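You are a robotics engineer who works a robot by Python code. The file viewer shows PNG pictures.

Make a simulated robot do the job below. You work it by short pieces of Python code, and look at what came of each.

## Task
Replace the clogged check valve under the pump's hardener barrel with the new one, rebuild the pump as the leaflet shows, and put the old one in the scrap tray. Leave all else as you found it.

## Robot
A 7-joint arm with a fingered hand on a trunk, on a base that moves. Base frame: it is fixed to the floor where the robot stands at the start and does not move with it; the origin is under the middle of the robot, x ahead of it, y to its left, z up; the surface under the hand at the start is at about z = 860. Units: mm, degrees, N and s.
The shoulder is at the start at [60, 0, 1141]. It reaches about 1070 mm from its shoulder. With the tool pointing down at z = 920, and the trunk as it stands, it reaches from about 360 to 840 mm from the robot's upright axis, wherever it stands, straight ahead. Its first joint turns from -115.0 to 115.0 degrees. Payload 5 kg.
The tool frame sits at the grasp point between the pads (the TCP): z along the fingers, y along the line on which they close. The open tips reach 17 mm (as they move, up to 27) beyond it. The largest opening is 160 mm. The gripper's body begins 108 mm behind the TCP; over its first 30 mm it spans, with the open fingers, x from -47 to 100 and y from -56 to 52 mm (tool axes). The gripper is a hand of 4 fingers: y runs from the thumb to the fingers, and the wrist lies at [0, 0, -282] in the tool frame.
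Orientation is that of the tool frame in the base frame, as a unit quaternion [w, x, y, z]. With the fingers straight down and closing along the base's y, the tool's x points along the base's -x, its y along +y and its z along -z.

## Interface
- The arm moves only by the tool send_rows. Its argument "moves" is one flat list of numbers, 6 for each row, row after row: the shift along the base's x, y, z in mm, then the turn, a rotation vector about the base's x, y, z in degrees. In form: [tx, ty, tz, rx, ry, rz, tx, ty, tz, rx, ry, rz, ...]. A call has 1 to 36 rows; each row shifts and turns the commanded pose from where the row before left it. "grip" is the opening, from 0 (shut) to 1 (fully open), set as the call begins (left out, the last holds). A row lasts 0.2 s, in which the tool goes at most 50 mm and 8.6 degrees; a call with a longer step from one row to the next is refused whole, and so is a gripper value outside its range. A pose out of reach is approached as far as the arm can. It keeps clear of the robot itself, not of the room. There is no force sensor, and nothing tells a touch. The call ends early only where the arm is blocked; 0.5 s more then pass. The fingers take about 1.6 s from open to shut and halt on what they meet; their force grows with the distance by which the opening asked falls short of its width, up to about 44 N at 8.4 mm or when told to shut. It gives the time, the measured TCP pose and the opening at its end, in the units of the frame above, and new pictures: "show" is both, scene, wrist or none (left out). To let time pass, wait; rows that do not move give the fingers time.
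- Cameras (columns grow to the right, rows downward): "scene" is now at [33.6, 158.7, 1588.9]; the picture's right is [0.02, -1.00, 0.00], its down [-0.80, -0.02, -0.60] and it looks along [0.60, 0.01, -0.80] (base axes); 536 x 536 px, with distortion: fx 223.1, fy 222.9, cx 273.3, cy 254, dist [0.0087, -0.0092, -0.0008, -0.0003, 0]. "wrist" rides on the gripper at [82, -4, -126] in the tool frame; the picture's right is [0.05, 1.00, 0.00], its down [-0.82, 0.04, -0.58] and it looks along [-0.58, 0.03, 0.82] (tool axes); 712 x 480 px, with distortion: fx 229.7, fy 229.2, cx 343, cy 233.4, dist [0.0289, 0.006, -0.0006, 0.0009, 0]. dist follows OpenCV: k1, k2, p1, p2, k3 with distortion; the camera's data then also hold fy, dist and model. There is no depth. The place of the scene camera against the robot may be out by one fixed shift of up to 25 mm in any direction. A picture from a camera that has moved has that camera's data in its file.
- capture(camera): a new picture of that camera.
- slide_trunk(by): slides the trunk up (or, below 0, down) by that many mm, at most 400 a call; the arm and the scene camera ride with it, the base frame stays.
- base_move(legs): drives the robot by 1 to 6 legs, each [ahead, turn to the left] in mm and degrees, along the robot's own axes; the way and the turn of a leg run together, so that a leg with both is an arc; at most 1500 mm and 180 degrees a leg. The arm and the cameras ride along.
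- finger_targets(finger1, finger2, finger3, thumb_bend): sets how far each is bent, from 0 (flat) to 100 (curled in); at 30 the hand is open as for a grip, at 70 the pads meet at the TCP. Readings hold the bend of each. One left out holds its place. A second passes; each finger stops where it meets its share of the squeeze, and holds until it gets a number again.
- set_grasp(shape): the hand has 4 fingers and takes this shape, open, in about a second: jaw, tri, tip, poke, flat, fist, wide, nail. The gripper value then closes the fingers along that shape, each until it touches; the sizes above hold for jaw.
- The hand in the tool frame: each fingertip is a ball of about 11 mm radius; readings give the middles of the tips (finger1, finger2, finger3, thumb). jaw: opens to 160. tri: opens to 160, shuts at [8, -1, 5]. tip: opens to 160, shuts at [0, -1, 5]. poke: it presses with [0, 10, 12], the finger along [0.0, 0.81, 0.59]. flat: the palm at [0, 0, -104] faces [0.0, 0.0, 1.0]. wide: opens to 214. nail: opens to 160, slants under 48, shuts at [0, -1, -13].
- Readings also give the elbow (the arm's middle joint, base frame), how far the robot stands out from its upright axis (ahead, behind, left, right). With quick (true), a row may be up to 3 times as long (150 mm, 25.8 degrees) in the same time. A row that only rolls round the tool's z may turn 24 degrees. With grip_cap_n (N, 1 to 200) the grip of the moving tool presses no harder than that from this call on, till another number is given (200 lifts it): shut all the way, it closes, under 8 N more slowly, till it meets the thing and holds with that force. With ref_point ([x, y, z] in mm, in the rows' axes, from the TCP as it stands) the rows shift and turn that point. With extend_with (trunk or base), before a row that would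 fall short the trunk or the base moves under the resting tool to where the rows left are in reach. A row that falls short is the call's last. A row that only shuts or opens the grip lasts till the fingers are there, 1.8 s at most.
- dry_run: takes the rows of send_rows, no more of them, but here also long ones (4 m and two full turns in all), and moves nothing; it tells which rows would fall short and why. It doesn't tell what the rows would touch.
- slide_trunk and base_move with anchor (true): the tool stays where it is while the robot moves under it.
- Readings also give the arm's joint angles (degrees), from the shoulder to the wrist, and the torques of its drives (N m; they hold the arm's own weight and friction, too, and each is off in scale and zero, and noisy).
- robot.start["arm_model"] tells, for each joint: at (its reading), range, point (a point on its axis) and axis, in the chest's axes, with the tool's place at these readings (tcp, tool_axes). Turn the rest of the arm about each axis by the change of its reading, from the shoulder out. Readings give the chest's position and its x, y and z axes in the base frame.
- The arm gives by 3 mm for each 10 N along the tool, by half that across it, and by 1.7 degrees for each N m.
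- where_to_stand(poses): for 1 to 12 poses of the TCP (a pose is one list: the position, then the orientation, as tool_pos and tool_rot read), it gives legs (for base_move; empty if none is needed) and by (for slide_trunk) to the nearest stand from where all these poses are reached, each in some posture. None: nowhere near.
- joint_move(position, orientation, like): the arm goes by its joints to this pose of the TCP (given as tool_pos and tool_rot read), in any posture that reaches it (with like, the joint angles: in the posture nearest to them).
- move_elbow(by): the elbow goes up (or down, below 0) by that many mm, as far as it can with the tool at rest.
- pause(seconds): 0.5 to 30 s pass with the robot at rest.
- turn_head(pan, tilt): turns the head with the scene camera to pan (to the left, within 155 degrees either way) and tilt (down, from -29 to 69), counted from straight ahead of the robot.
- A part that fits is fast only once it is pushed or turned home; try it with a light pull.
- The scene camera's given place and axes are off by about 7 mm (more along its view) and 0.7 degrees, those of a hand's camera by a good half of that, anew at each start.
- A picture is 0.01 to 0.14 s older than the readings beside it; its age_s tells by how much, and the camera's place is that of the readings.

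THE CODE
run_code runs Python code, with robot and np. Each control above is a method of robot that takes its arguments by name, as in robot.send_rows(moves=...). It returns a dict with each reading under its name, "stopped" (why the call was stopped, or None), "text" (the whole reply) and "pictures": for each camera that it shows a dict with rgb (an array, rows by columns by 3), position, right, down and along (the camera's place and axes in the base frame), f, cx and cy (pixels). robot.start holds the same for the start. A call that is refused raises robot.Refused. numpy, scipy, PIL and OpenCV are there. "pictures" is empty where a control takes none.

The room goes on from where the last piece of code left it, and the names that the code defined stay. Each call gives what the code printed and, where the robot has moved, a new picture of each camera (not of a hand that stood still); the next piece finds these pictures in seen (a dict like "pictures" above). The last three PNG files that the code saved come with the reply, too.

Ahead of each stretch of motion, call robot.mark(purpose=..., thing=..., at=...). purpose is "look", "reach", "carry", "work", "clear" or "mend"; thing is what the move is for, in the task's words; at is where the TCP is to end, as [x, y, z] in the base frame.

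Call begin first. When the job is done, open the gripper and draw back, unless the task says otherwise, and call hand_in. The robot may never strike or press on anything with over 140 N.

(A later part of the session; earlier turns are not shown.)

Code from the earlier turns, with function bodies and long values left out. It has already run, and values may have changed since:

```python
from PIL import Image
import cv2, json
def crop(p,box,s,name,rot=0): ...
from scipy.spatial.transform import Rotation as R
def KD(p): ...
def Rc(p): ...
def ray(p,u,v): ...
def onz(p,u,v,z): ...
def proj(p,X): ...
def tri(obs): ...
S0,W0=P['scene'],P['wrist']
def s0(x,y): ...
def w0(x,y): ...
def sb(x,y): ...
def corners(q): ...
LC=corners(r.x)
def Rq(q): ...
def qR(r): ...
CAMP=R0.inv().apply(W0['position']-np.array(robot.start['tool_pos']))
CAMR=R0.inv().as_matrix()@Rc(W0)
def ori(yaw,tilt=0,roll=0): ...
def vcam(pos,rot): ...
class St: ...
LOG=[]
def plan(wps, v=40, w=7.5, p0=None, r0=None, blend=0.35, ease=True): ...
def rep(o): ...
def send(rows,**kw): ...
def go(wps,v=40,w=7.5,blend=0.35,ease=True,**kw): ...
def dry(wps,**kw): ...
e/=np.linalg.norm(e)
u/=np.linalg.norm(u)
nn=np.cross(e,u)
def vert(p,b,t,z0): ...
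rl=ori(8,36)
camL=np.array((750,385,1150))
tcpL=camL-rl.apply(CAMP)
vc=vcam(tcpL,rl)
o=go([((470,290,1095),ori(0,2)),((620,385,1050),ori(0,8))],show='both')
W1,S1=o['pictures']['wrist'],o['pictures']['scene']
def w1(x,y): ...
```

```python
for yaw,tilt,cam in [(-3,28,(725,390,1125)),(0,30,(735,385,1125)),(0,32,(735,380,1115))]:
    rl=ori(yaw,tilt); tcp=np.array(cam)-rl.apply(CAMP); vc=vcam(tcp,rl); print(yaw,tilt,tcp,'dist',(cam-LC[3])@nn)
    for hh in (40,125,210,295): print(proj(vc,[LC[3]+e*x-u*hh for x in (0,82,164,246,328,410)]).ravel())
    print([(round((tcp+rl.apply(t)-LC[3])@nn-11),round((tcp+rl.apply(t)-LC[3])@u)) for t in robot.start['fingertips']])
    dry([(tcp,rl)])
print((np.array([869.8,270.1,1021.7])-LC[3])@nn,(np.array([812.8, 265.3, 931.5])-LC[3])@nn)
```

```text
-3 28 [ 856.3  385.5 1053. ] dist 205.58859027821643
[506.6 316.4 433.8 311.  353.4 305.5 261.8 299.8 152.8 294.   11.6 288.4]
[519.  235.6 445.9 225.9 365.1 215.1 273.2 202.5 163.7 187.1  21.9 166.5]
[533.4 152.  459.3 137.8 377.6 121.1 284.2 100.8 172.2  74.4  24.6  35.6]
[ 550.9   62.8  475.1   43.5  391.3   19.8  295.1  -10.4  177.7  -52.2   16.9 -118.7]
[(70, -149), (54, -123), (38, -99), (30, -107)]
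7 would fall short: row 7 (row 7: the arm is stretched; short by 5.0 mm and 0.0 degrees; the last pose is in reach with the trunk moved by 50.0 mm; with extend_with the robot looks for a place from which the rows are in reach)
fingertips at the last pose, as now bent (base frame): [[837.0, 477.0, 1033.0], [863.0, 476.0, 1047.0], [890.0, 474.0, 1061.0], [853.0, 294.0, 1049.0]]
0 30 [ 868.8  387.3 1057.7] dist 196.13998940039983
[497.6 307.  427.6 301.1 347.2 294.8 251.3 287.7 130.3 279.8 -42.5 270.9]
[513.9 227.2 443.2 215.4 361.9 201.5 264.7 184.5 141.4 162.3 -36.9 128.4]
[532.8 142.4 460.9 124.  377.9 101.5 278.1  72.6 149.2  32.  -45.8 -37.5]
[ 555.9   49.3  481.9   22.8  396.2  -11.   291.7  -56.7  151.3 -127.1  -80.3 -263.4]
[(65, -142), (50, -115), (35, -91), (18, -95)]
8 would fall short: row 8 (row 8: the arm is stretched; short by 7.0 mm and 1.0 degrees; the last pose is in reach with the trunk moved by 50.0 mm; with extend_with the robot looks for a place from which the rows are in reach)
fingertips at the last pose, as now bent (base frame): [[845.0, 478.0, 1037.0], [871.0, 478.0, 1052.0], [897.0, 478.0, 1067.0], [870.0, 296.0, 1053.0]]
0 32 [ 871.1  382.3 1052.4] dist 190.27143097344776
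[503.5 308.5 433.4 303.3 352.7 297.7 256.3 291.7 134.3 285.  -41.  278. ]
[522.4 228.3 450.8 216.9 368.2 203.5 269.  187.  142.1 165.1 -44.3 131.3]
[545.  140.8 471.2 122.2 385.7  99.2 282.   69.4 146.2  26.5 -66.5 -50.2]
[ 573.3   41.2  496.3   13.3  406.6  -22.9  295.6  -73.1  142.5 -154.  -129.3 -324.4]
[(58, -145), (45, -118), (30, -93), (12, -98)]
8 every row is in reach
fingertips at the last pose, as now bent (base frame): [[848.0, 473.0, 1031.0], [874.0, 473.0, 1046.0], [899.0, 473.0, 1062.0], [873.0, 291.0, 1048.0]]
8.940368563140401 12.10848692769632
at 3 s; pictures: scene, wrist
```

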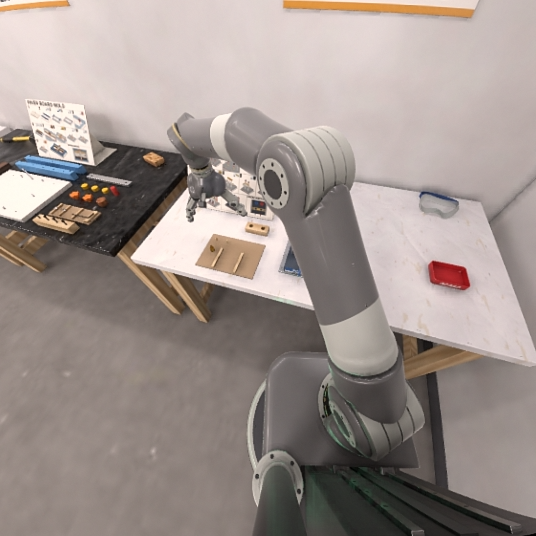

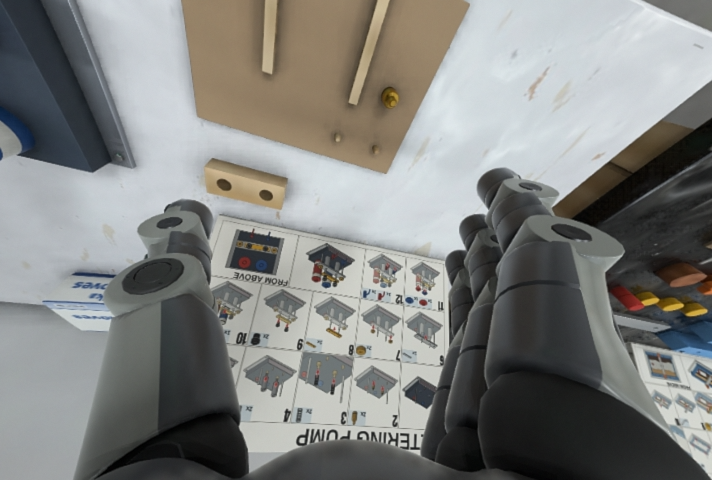

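```python
rl=ori(-4,28); tcp=np.array((718,385,1120))-rl.apply(CAMP)
print([(round((tcp+rl.apply(t)-LC[3])@nn-21)) for t in robot.start['fingertips']])
robot.mark(purpose='look',thing='leaflet',at=[round(x) for x in tcp])
o=go([(tcp,rl)],show='both')
W2,S2=o['pictures']['wrist'],o['pictures']['scene']
crop(W2,(230,180,460,340),6,'a.png',180)
crop(W2,(150,70,480,230),4.5,'b.png',180)
crop(W2,(0,0,560,160),2.8,'c.png',180)
```

```text
[61, 45, 29, 24]
t 5.9 pos [849.4, 379.8, 1046.4] err [ 0.2  1.6 -1.6] rot err [-0.1 -0.  -0. ] gap 160.0 stop None
   J [-29.4, 66.5, 5.4, 24.0, -44.8, 79.6, -73.4] T [0.44, -44.64, 0.53, -11.5, -0.66, -0.9, 0.14]
at 6 s; pictures: scene, wrist, a.png, b.png, c.png
```

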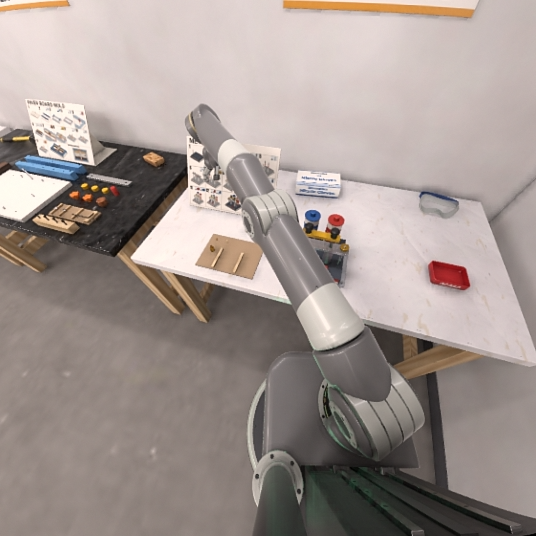

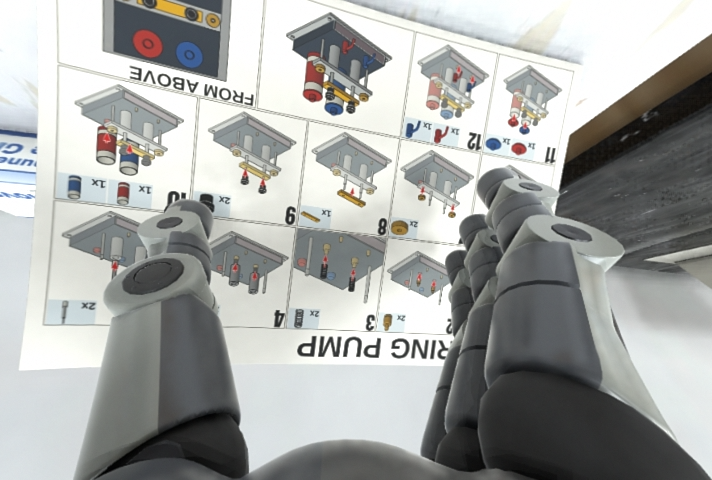

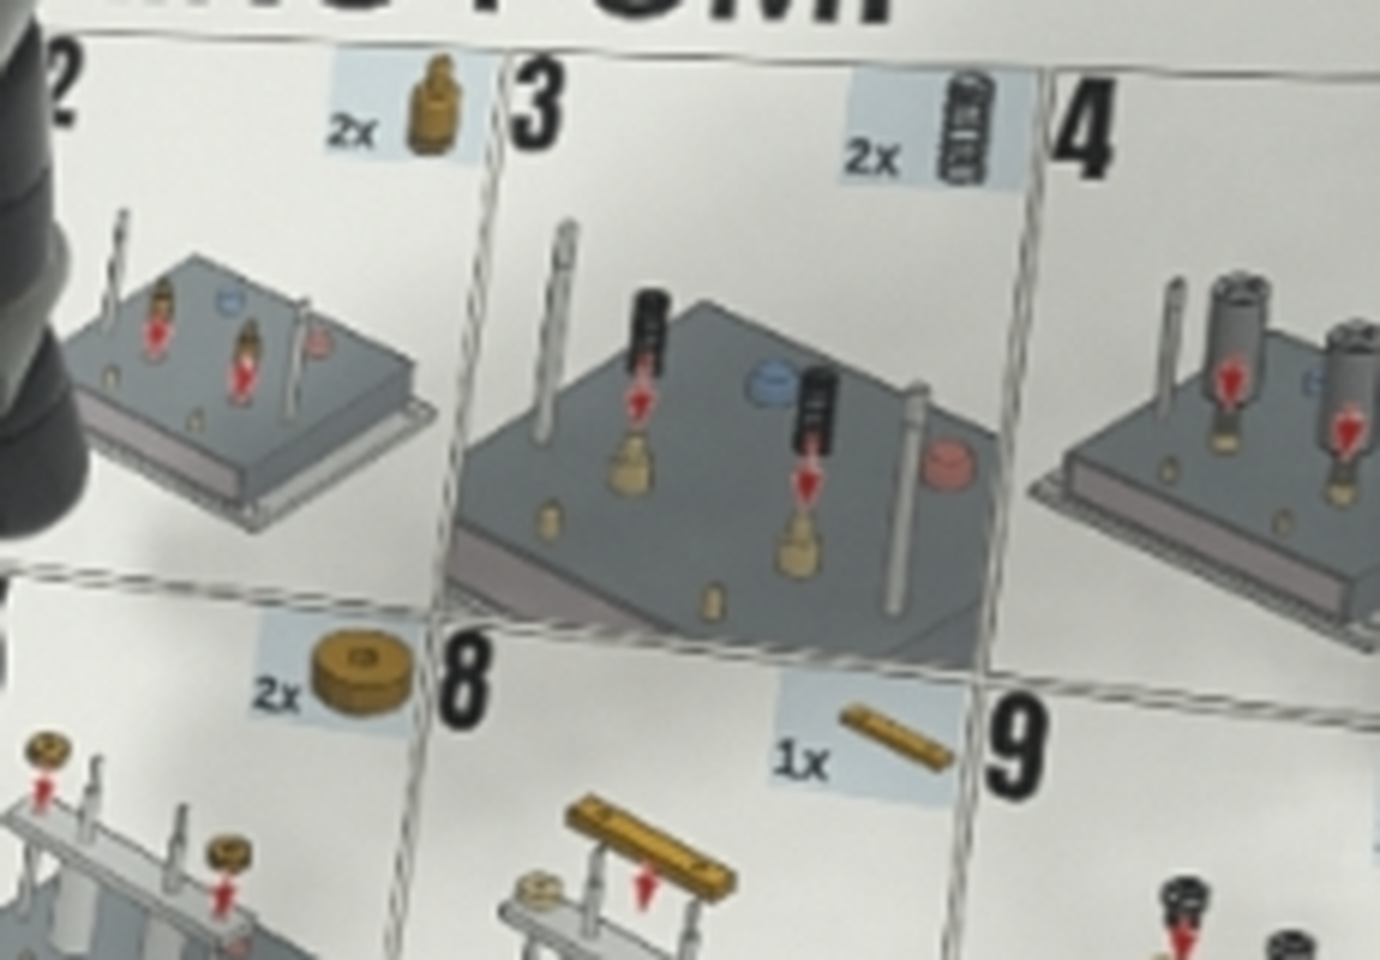

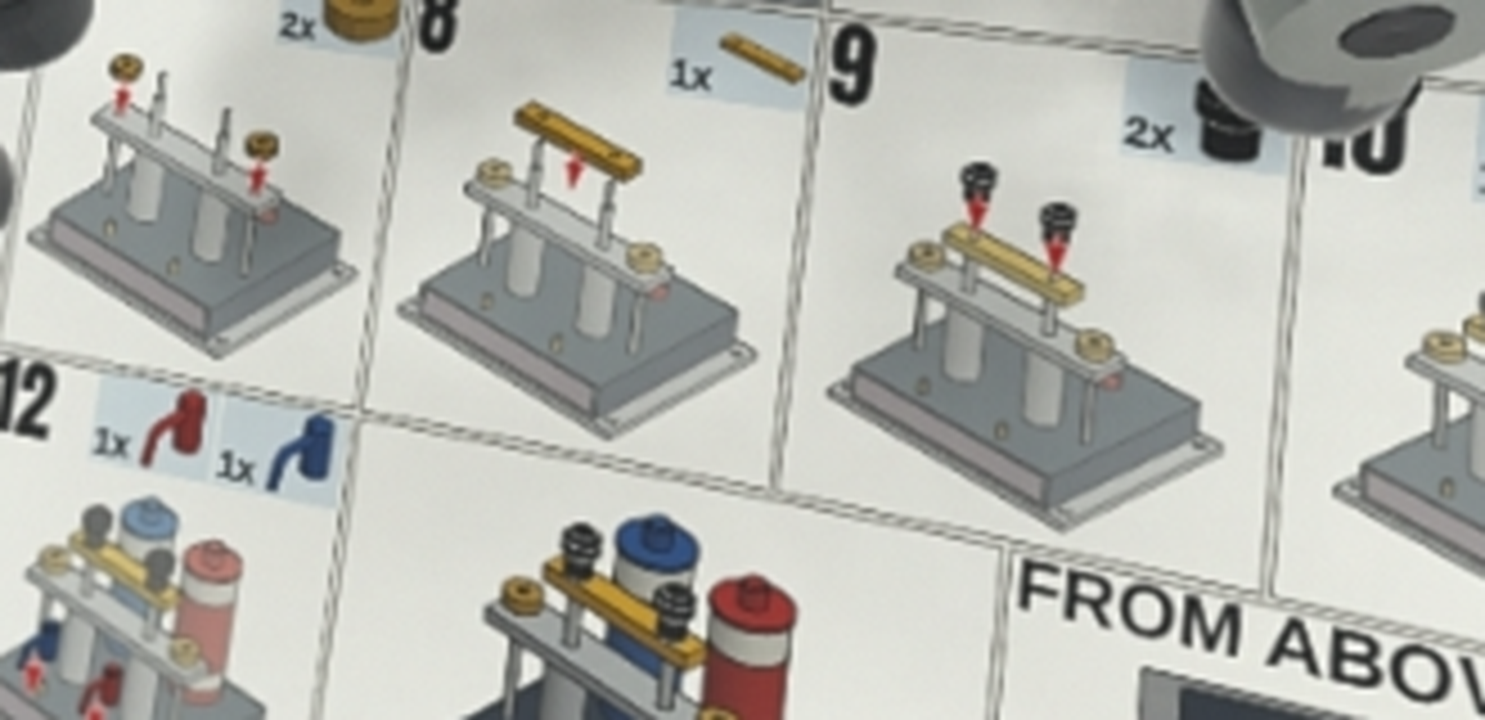

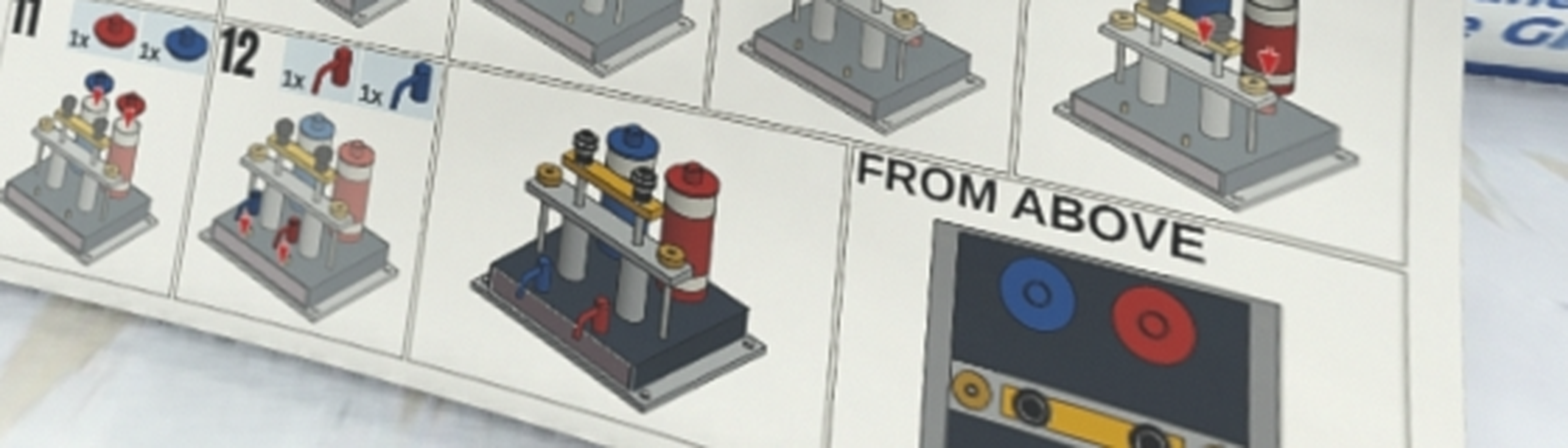

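```python
crop(W2,(35,190,145,335),8,'a.png',180)
crop(W0,(195,130,375,350),6,'b.png',180)
crop(S2,(275,195,365,295),10,'c.png')
```

```text
at 6 s; pictures: a.png, b.png, c.png
```

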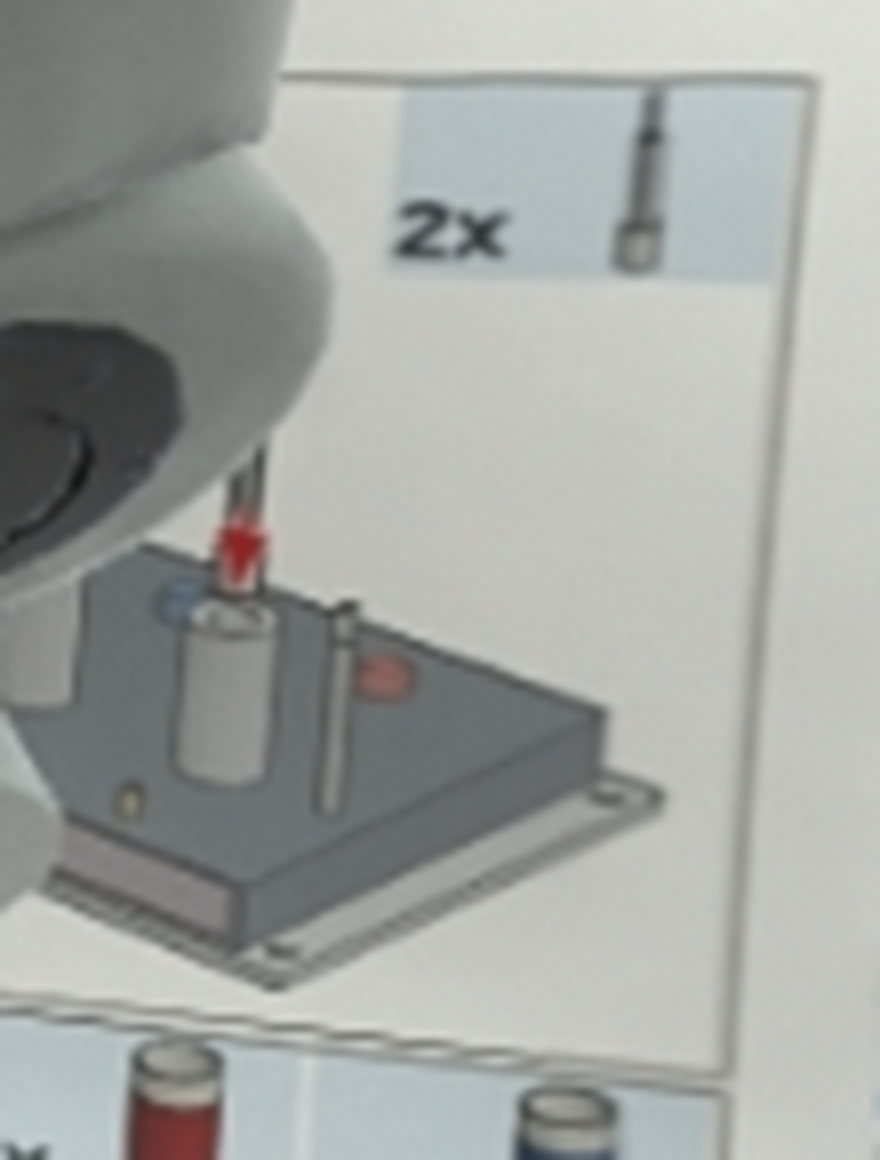

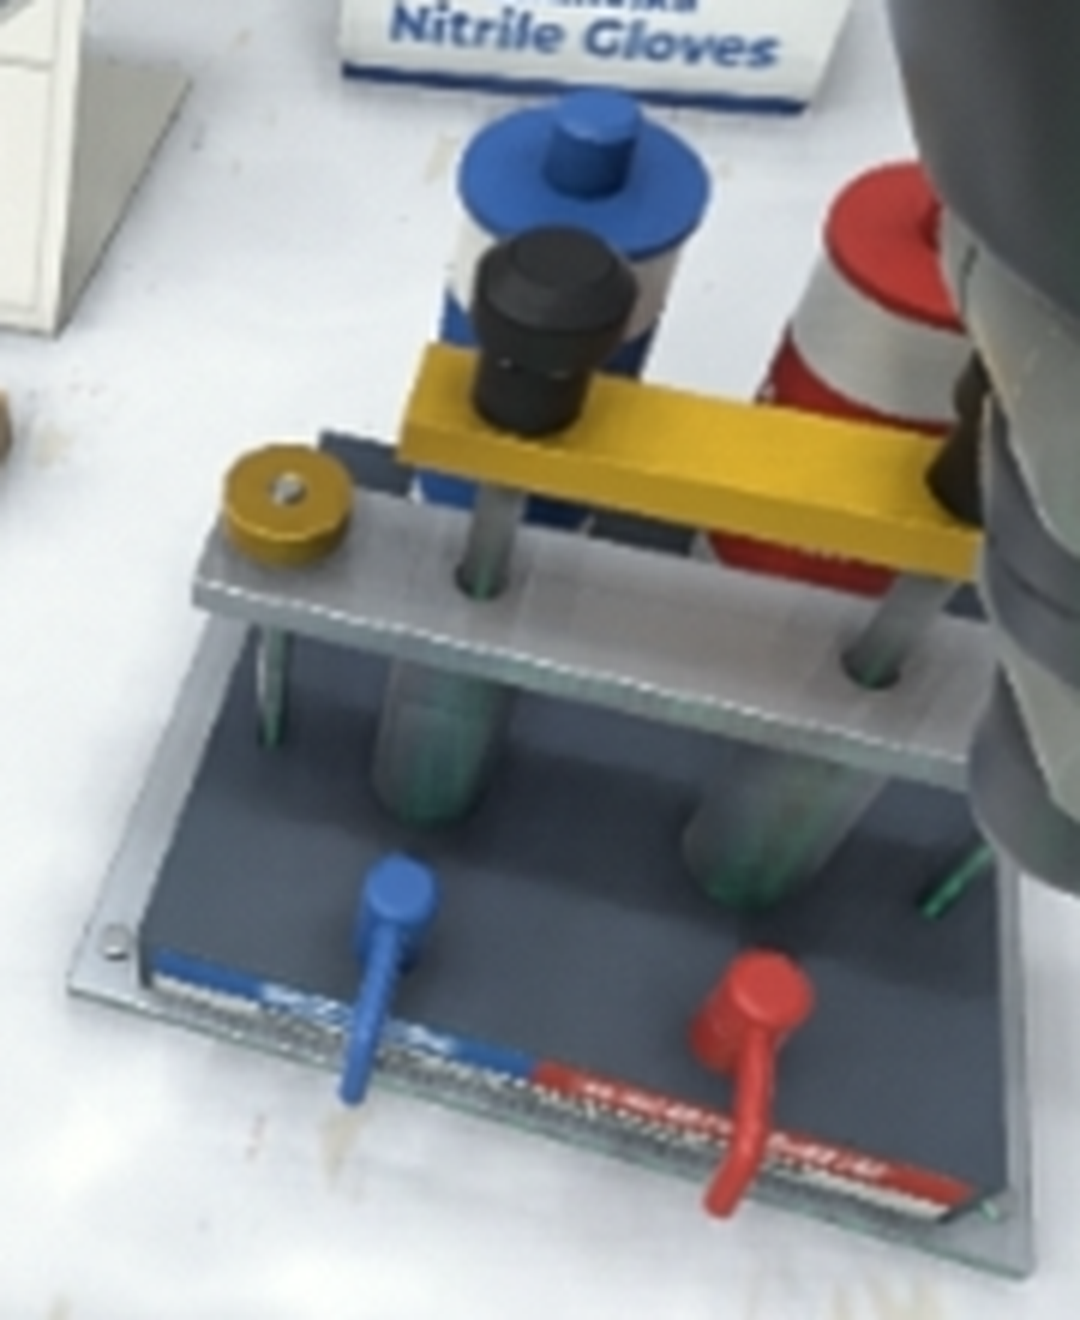

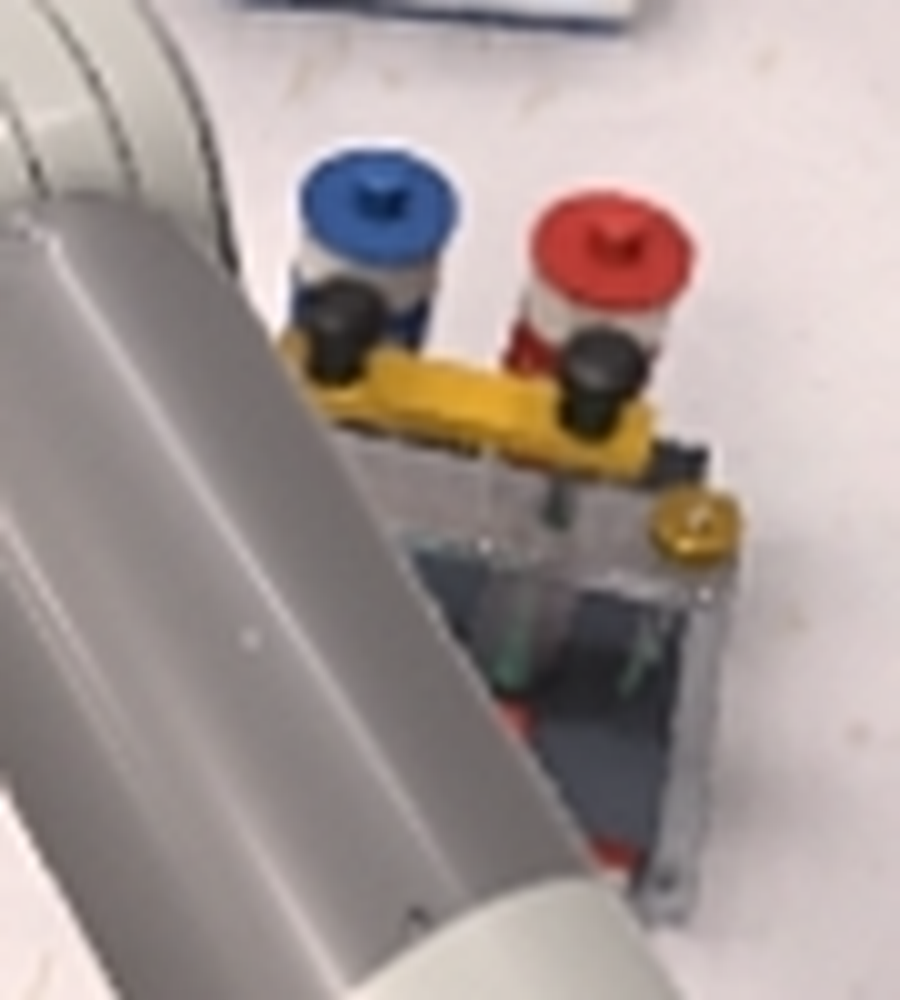

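```python
TC=dict(W0,position=CAMP,right=CAMR[:,0],down=CAMR[:,1],along=CAMR[:,2])
def onx(p,u,v,x):
    d=ray(p,u,v);o=p['position'];return o+d*(x-o[0])/d[0]
for n,u_,v_,x in [('f1 DIP',534,187,41),('f1 PIP',571,232,42),('th IP',168,222,12),('th MP',151,277,14)]:
    print(n,onx(TC,u_,v_,x))
print(proj(TC,robot.start['fingertips']))
def overlay(p,pts,box,s,name,rot=True,lines=(),col=(255,0,255)):
    im=np.array(Image.fromarray(p['rgb']).crop(box).resize((int((box[2]-box[0])*s),int((box[3]-box[1])*s)),Image.LANCZOS))
    f=lambda q:((q+.5-box[:2])*s-.5)
    if len(pts):
        for q in proj(p,pts): cv2.drawMarker(im,tuple(int(round(x)) for x in f(q)),col,cv2.MARKER_CROSS,12,1)
    for L in lines: cv2.polylines(im,[np.round(f(proj(p,L))*16).astype(np.int32)],False,col,1,cv2.LINE_AA,4)
    im=Image.fromarray(im)
    if rot: im=im.rotate(180)
    im.save(name)
overlay(dict(TC,rgb=W1['rgb']),robot.start['fingertips'],(0,100,712,480),2,'a.png')
crop(S1,(160,100,270,240),8,'b.png')
crop(S0,(240,150,350,280),8,'c.png')
```

```text
f1 DIP [ 41.   89.1 -22.5]
f1 PIP [ 42.   73.5 -62. ]
th IP [ 12.  -90.6 -22.1]
th MP [ 14.  -71.6 -62.5]
[[491.6 183.6]
 [472.6 226.9]
 [457.  258.8]
 [198.8 216.4]]
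at 6 s; pictures: a.png, b.png, c.png
```

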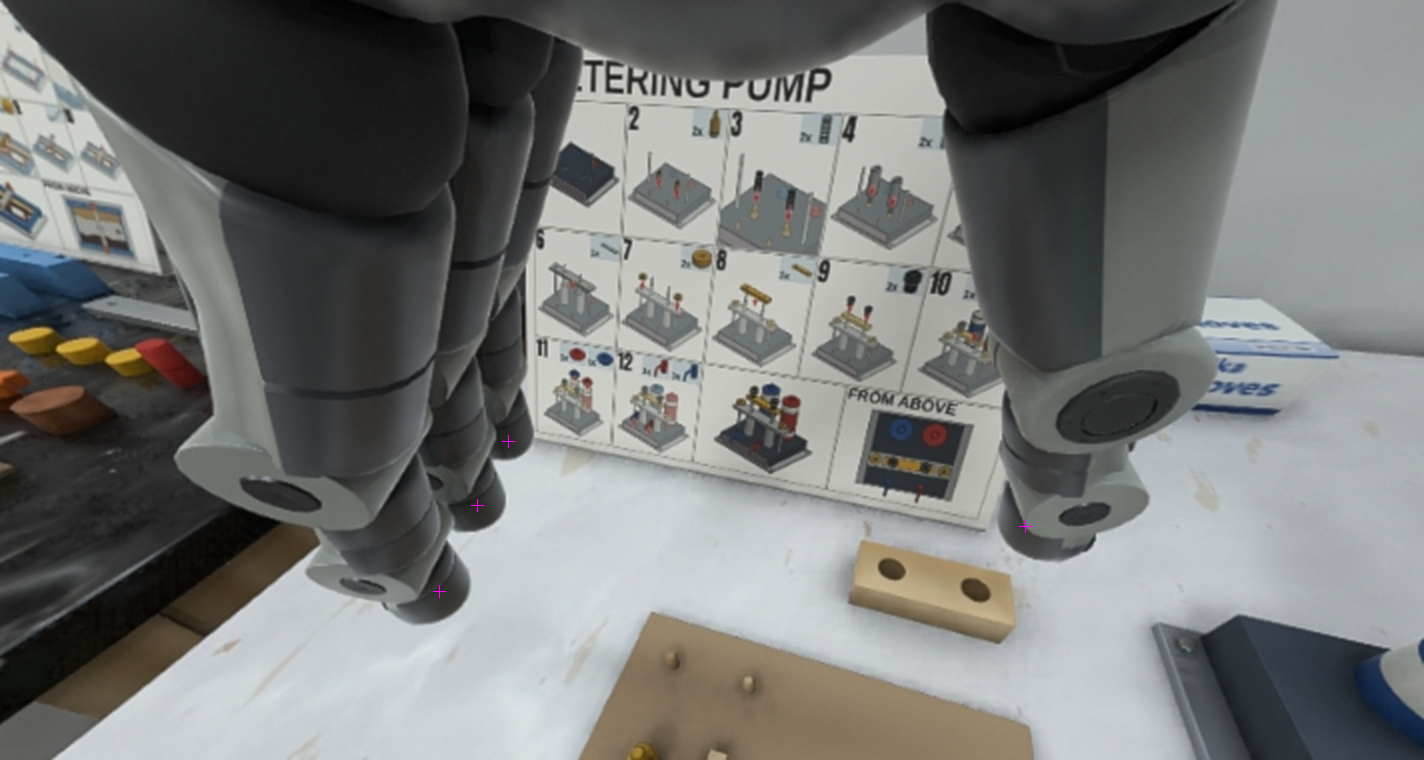

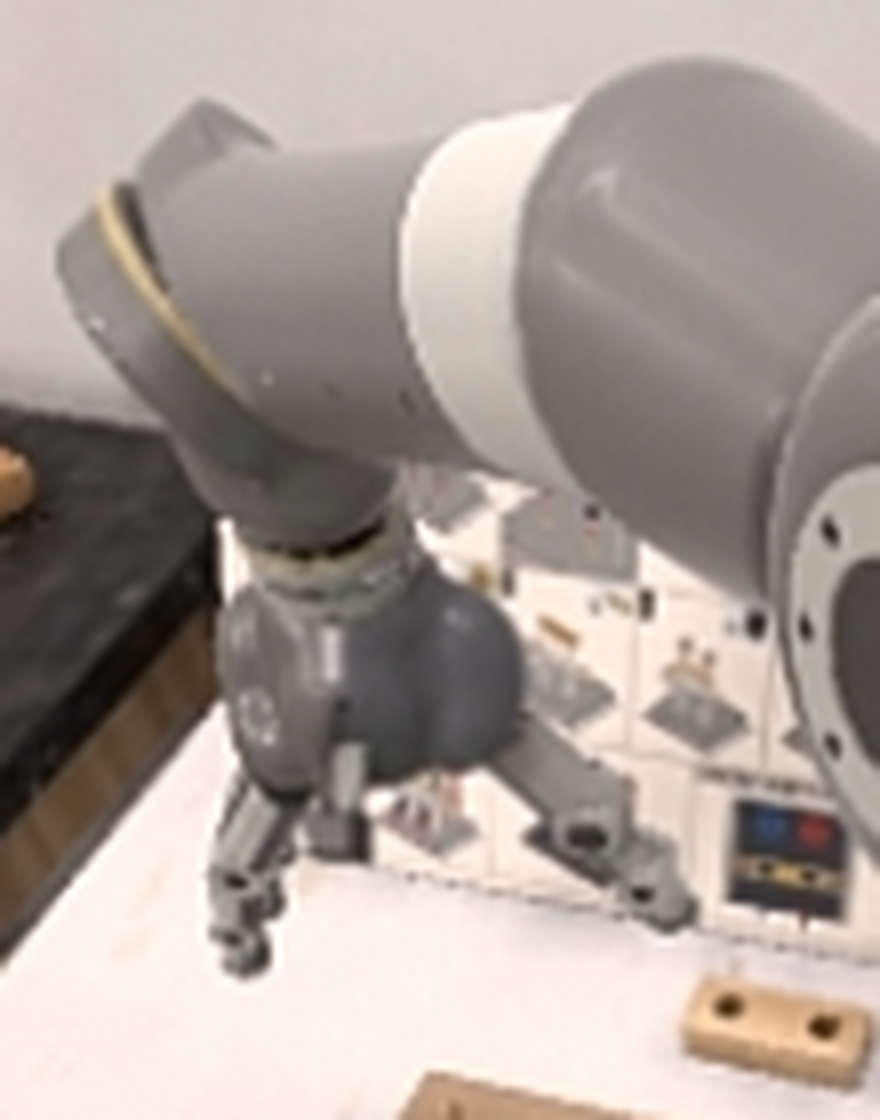

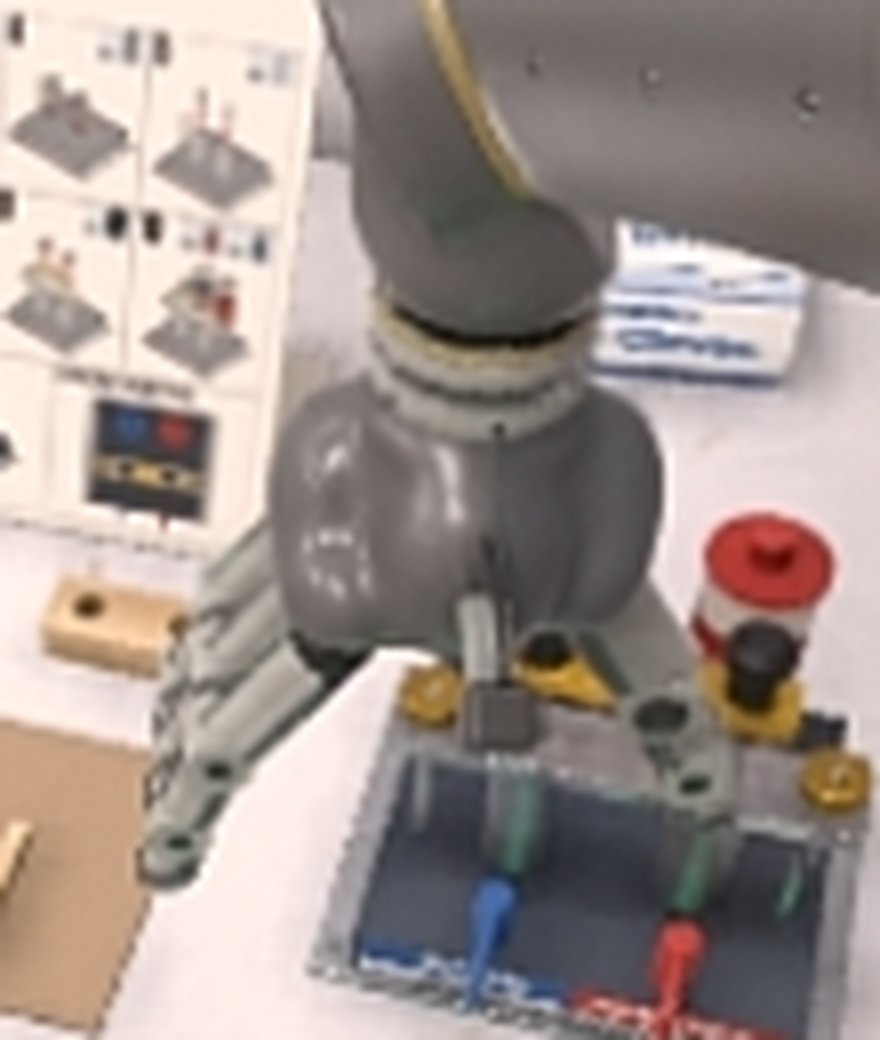

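```python
print(onz(W0,*w0(737,995),900),onz(W0,*w0(552,938),900),onz(W0,*w0(447,866),897),onz(W0,*w0(876,985),897))
wps=[((640,340,1065),ori(-8,12)),((440,215,1010),ori(-12.6,15)),((405,55,930),ori(-12.6,20))]
rows=plan(wps)[0]; o=robot.dry_run(moves=[float(x) for x in rows.ravel()]); print(o['text'])
if 'every row' in o['text']:
    robot.mark(purpose='look',thing="pump's label",at=[405,55,930])
    o=go(wps,show='both')
    W3,S3=o['pictures']['wrist'],o['pictures']['scene']
    crop(W3,(200,180,480,460),4.5,'a.png',180)
```

```text
[431.1  -1.9 900. ] [453.2  83.1 900. ] [489.8 137.2 897. ] [440.5 -68.3 897. ]
would fall short: row 16, 17 (row 16: joint 4 at its end (1 is at the shoulder); short by 22.0 mm and 1.0 degrees; the last pose is in reach with the trunk moved by -100.0 mm; with extend_with the robot looks for a place from which the rows are in reach)
fingertips at the last pose, as now bent (base frame): [[399.0, 149.0, 913.0], [426.0, 143.0, 924.0], [454.0, 137.0, 934.0], [386.0, -34.0, 926.0]]
at 6 s; pictures: scene, wrist
```

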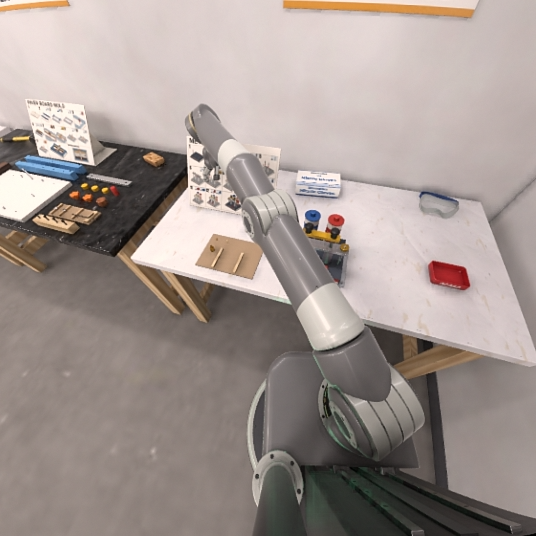

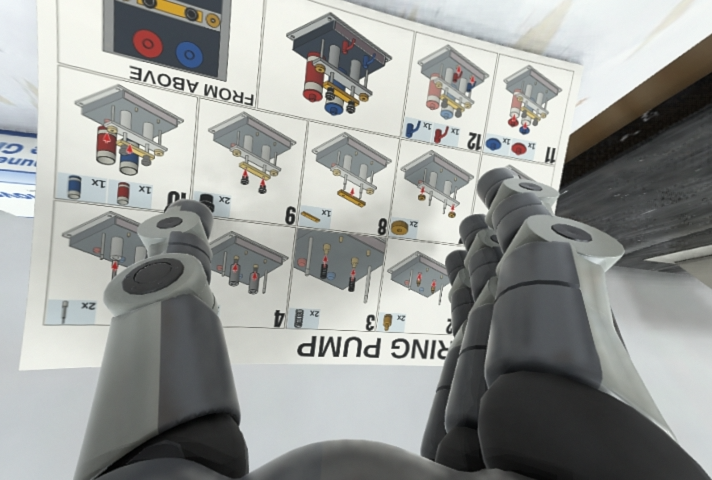

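```python
wps=[((640,340,1065),ori(-8,12)),((440,215,1000),ori(-12.6,10)),((412,58,925),ori(-12.6,11))]
rows=plan(wps)[0]; o=robot.dry_run(moves=[float(x) for x in rows.ravel()]); print(o['text'])
if 'every row' in o['text']:
    robot.mark(purpose='look',thing="pump's label",at=[412,58,925])
    o=go(wps,show='both')
    W3,S3=o['pictures']['wrist'],o['pictures']['scene']
    crop(W3,(200,180,480,460),4.5,'a.png',180)
```

```text
every row is in reach
fingertips at the last pose, as now bent (base frame): [[404.0, 153.0, 913.0], [432.0, 146.0, 919.0], [461.0, 140.0, 924.0], [392.0, -31.0, 921.0]]
t 9.8 pos [410.8, 60.1, 924.5] err [-1.2  2.1 -0.5] rot err [0.1 0.1 0. ] gap 160.0 stop None
   J [-9.8, 5.7, 3.6, 144.4, -20.5, 24.0, -57.1] T [-0.04, -14.69, 0.04, -7.08, -0.13, -0.22, 0.03]
at 10 s; pictures: scene, wrist, a.png
```

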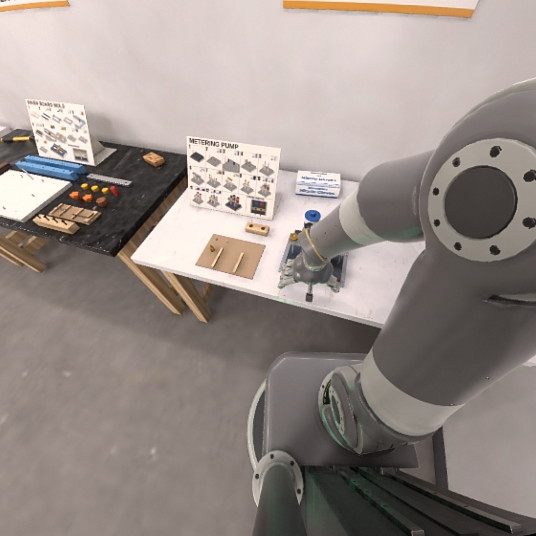

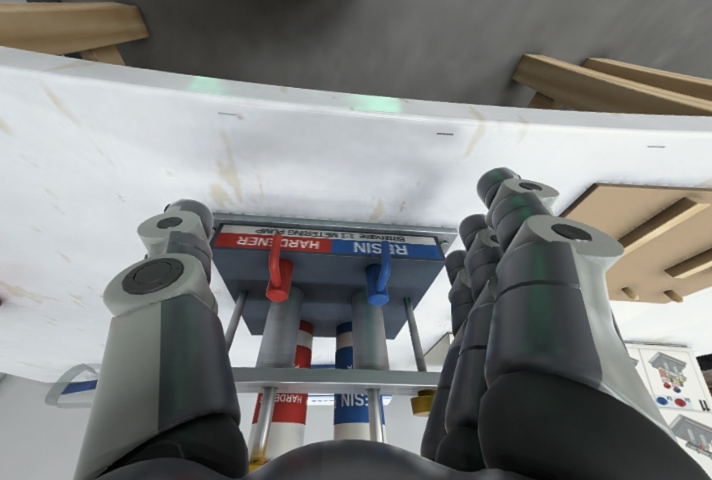

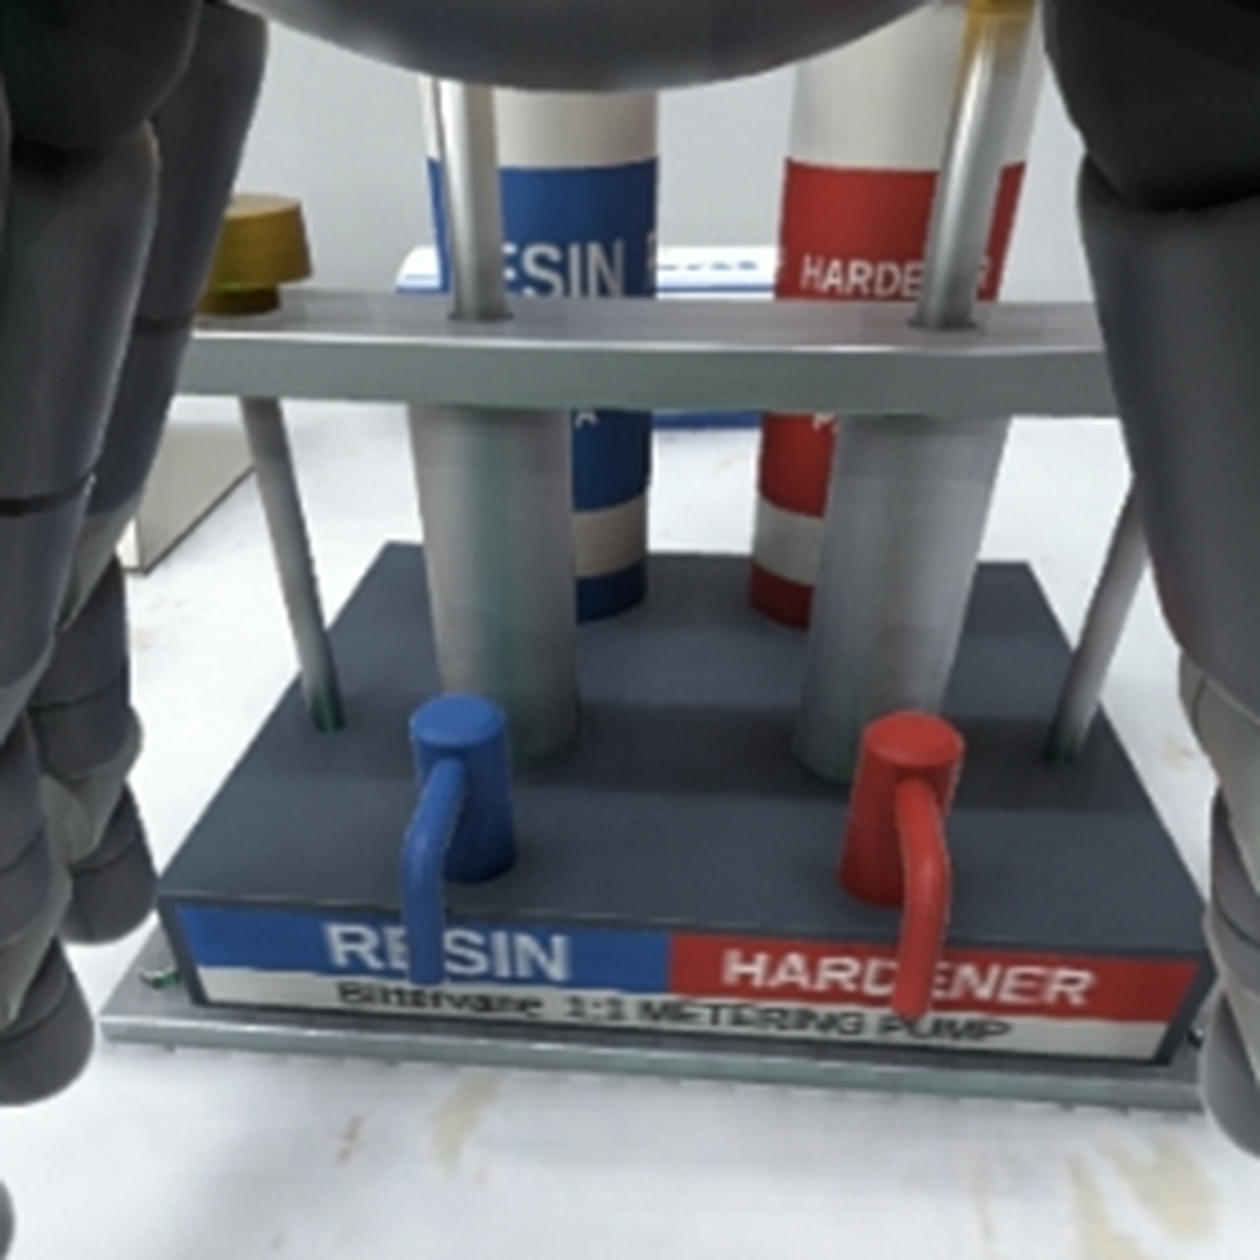

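```python
np.set_printoptions(precision=2)
for W,o in [(W0,robot.start),(W1,LOG[0]),(W2,LOG[1]),(W3,LOG[2])]:
    r=Rq(o['tool_rot']); print(r.inv().apply(W['position']-np.array(o['tool_pos'])),np.degrees((R.from_matrix(r.inv().as_matrix()@Rc(W))*R.from_matrix(CAMR).inv()).as_rotvec()),o['chest position'],o['robot x, y, heading'],o['tool_rot'],o['fingertips'])
print(W3['position'],W3['right'],S3['position'],S2['position'],S1['position'],S0['position'])
print(LOG[-1]['text'])
def grid(p,box,s,name,rot=True,step=10,gamma=1):
    a=p['rgb']
    if gamma!=1: a=(255*(a/255.)**gamma).astype(np.uint8)
    im=Image.fromarray(a).crop(box).resize((int((box[2]-box[0])*s),int((box[3]-box[1])*s)),Image.LANCZOS)
    if rot: im=im.rotate(180)
    im.save(name)
    return (lambda x,y:(box[2]-(x+.5)/s-.5,box[3]-(y+.5)/s-.5)) if rot else (lambda x,y:(box[0]+(x+.5)/s-.5,box[1]+(y+.5)/s-.5))
g1=grid(W1,(0,0,500,240),3,'a.png')
g3=grid(W3,(430,120,712,330),5,'b.png')
g0=grid(W0,(350,140,510,330),6,'c.png')
```

```text
[  82.2    -2.35 -125.2 ] [0. 0. 0.] [0.5, 0.0, 1141.2] [-3.5, -0.5, -0.2] [0.0, 0.0, 1.0, 0.001] [[30.3, 89.7, 7.1], [-0.6, 89.8, 6.4], [-30.1, 89.5, 7.0], [-0.2, -91.9, 3.8]]
[  81.66   -2.42 -126.55] [-0.05 -0.01 -0.01] [0.6, 0.1, 1141.2] [-3.5, -0.5, -0.2] [0.069, 0.0, 0.998, 0.002] [[30.5, 89.5, 6.2], [0.1, 89.9, 5.6], [-30.3, 90.5, 6.0], [-0.2, -91.9, 3.8]]
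[  81.34   -4.61 -126.65] [-0.19  0.11  0.02] [0.6, 0.2, 1141.2] [-3.5, -0.5, -0.2] [0.242, 0.034, 0.97, -0.009] [[30.5, 89.5, 6.2], [0.1, 89.9, 5.6], [-30.3, 90.5, 6.0], [-0.2, -91.9, 3.8]]
[  81.41   -5.99 -125.46] [ 0.01  0.   -0.1 ] [0.4, 0.0, 1141.2] [-3.5, -0.5, -0.2] [0.094, 0.109, 0.99, -0.01] [[30.5, 89.5, 6.2], [0.1, 89.9, 5.6], [-30.3, 90.5, 6.0], [-0.2, -91.9, 3.8]]
[ 308.4   76.7 1032.4] [ 0.17  0.99 -0.01] [  33.3  158.8 1588.9] [  33.7  159.  1588.8] [  33.6  158.9 1588.8] [  33.6  158.7 1588.9]
time: 9.8
tool_pos: [410.8, 60.1, 924.5]
tool_rot: [0.094, 0.109, 0.99, -0.01]
finger_gap: 160.0
shape: jaw
bend: [30.0, 30.0, 30.0, 30.0]
fingertips: [[30.5, 89.5, 6.2], [0.1, 89.9, 5.6], [-30.3, 90.5, 6.0], [-0.2, -91.9, 3.8]]
joint angles: [-9.8, 5.7, 3.6, 144.4, -20.5, 24.0, -57.1]
joint torques: [-0.04, -14.69, 0.04, -7.08, -0.13, -0.22, 0.03]
elbow: [136.7, 15.9, 1520.2]
joints allow a turn about the tool's z of: [350.0, -120.0]
trunk travel left (down, up): [-750.0, 240.0]
robot x, y, heading: [-3.5, -0.5, -0.2]
stands out: [475.0, 302.0, 345.0, 345.0]
chest position: [0.4, 0.0, 1141.2]
chest axes: [[1.0, 0.0001, 0.0001], [-0.0001, 1.0, -0.0001], [-0.0001, 0.0001, 1.0]]
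head pan, tilt: [1.2, 53.4]
at 10 s; pictures: a.png, b.png, c.png
```

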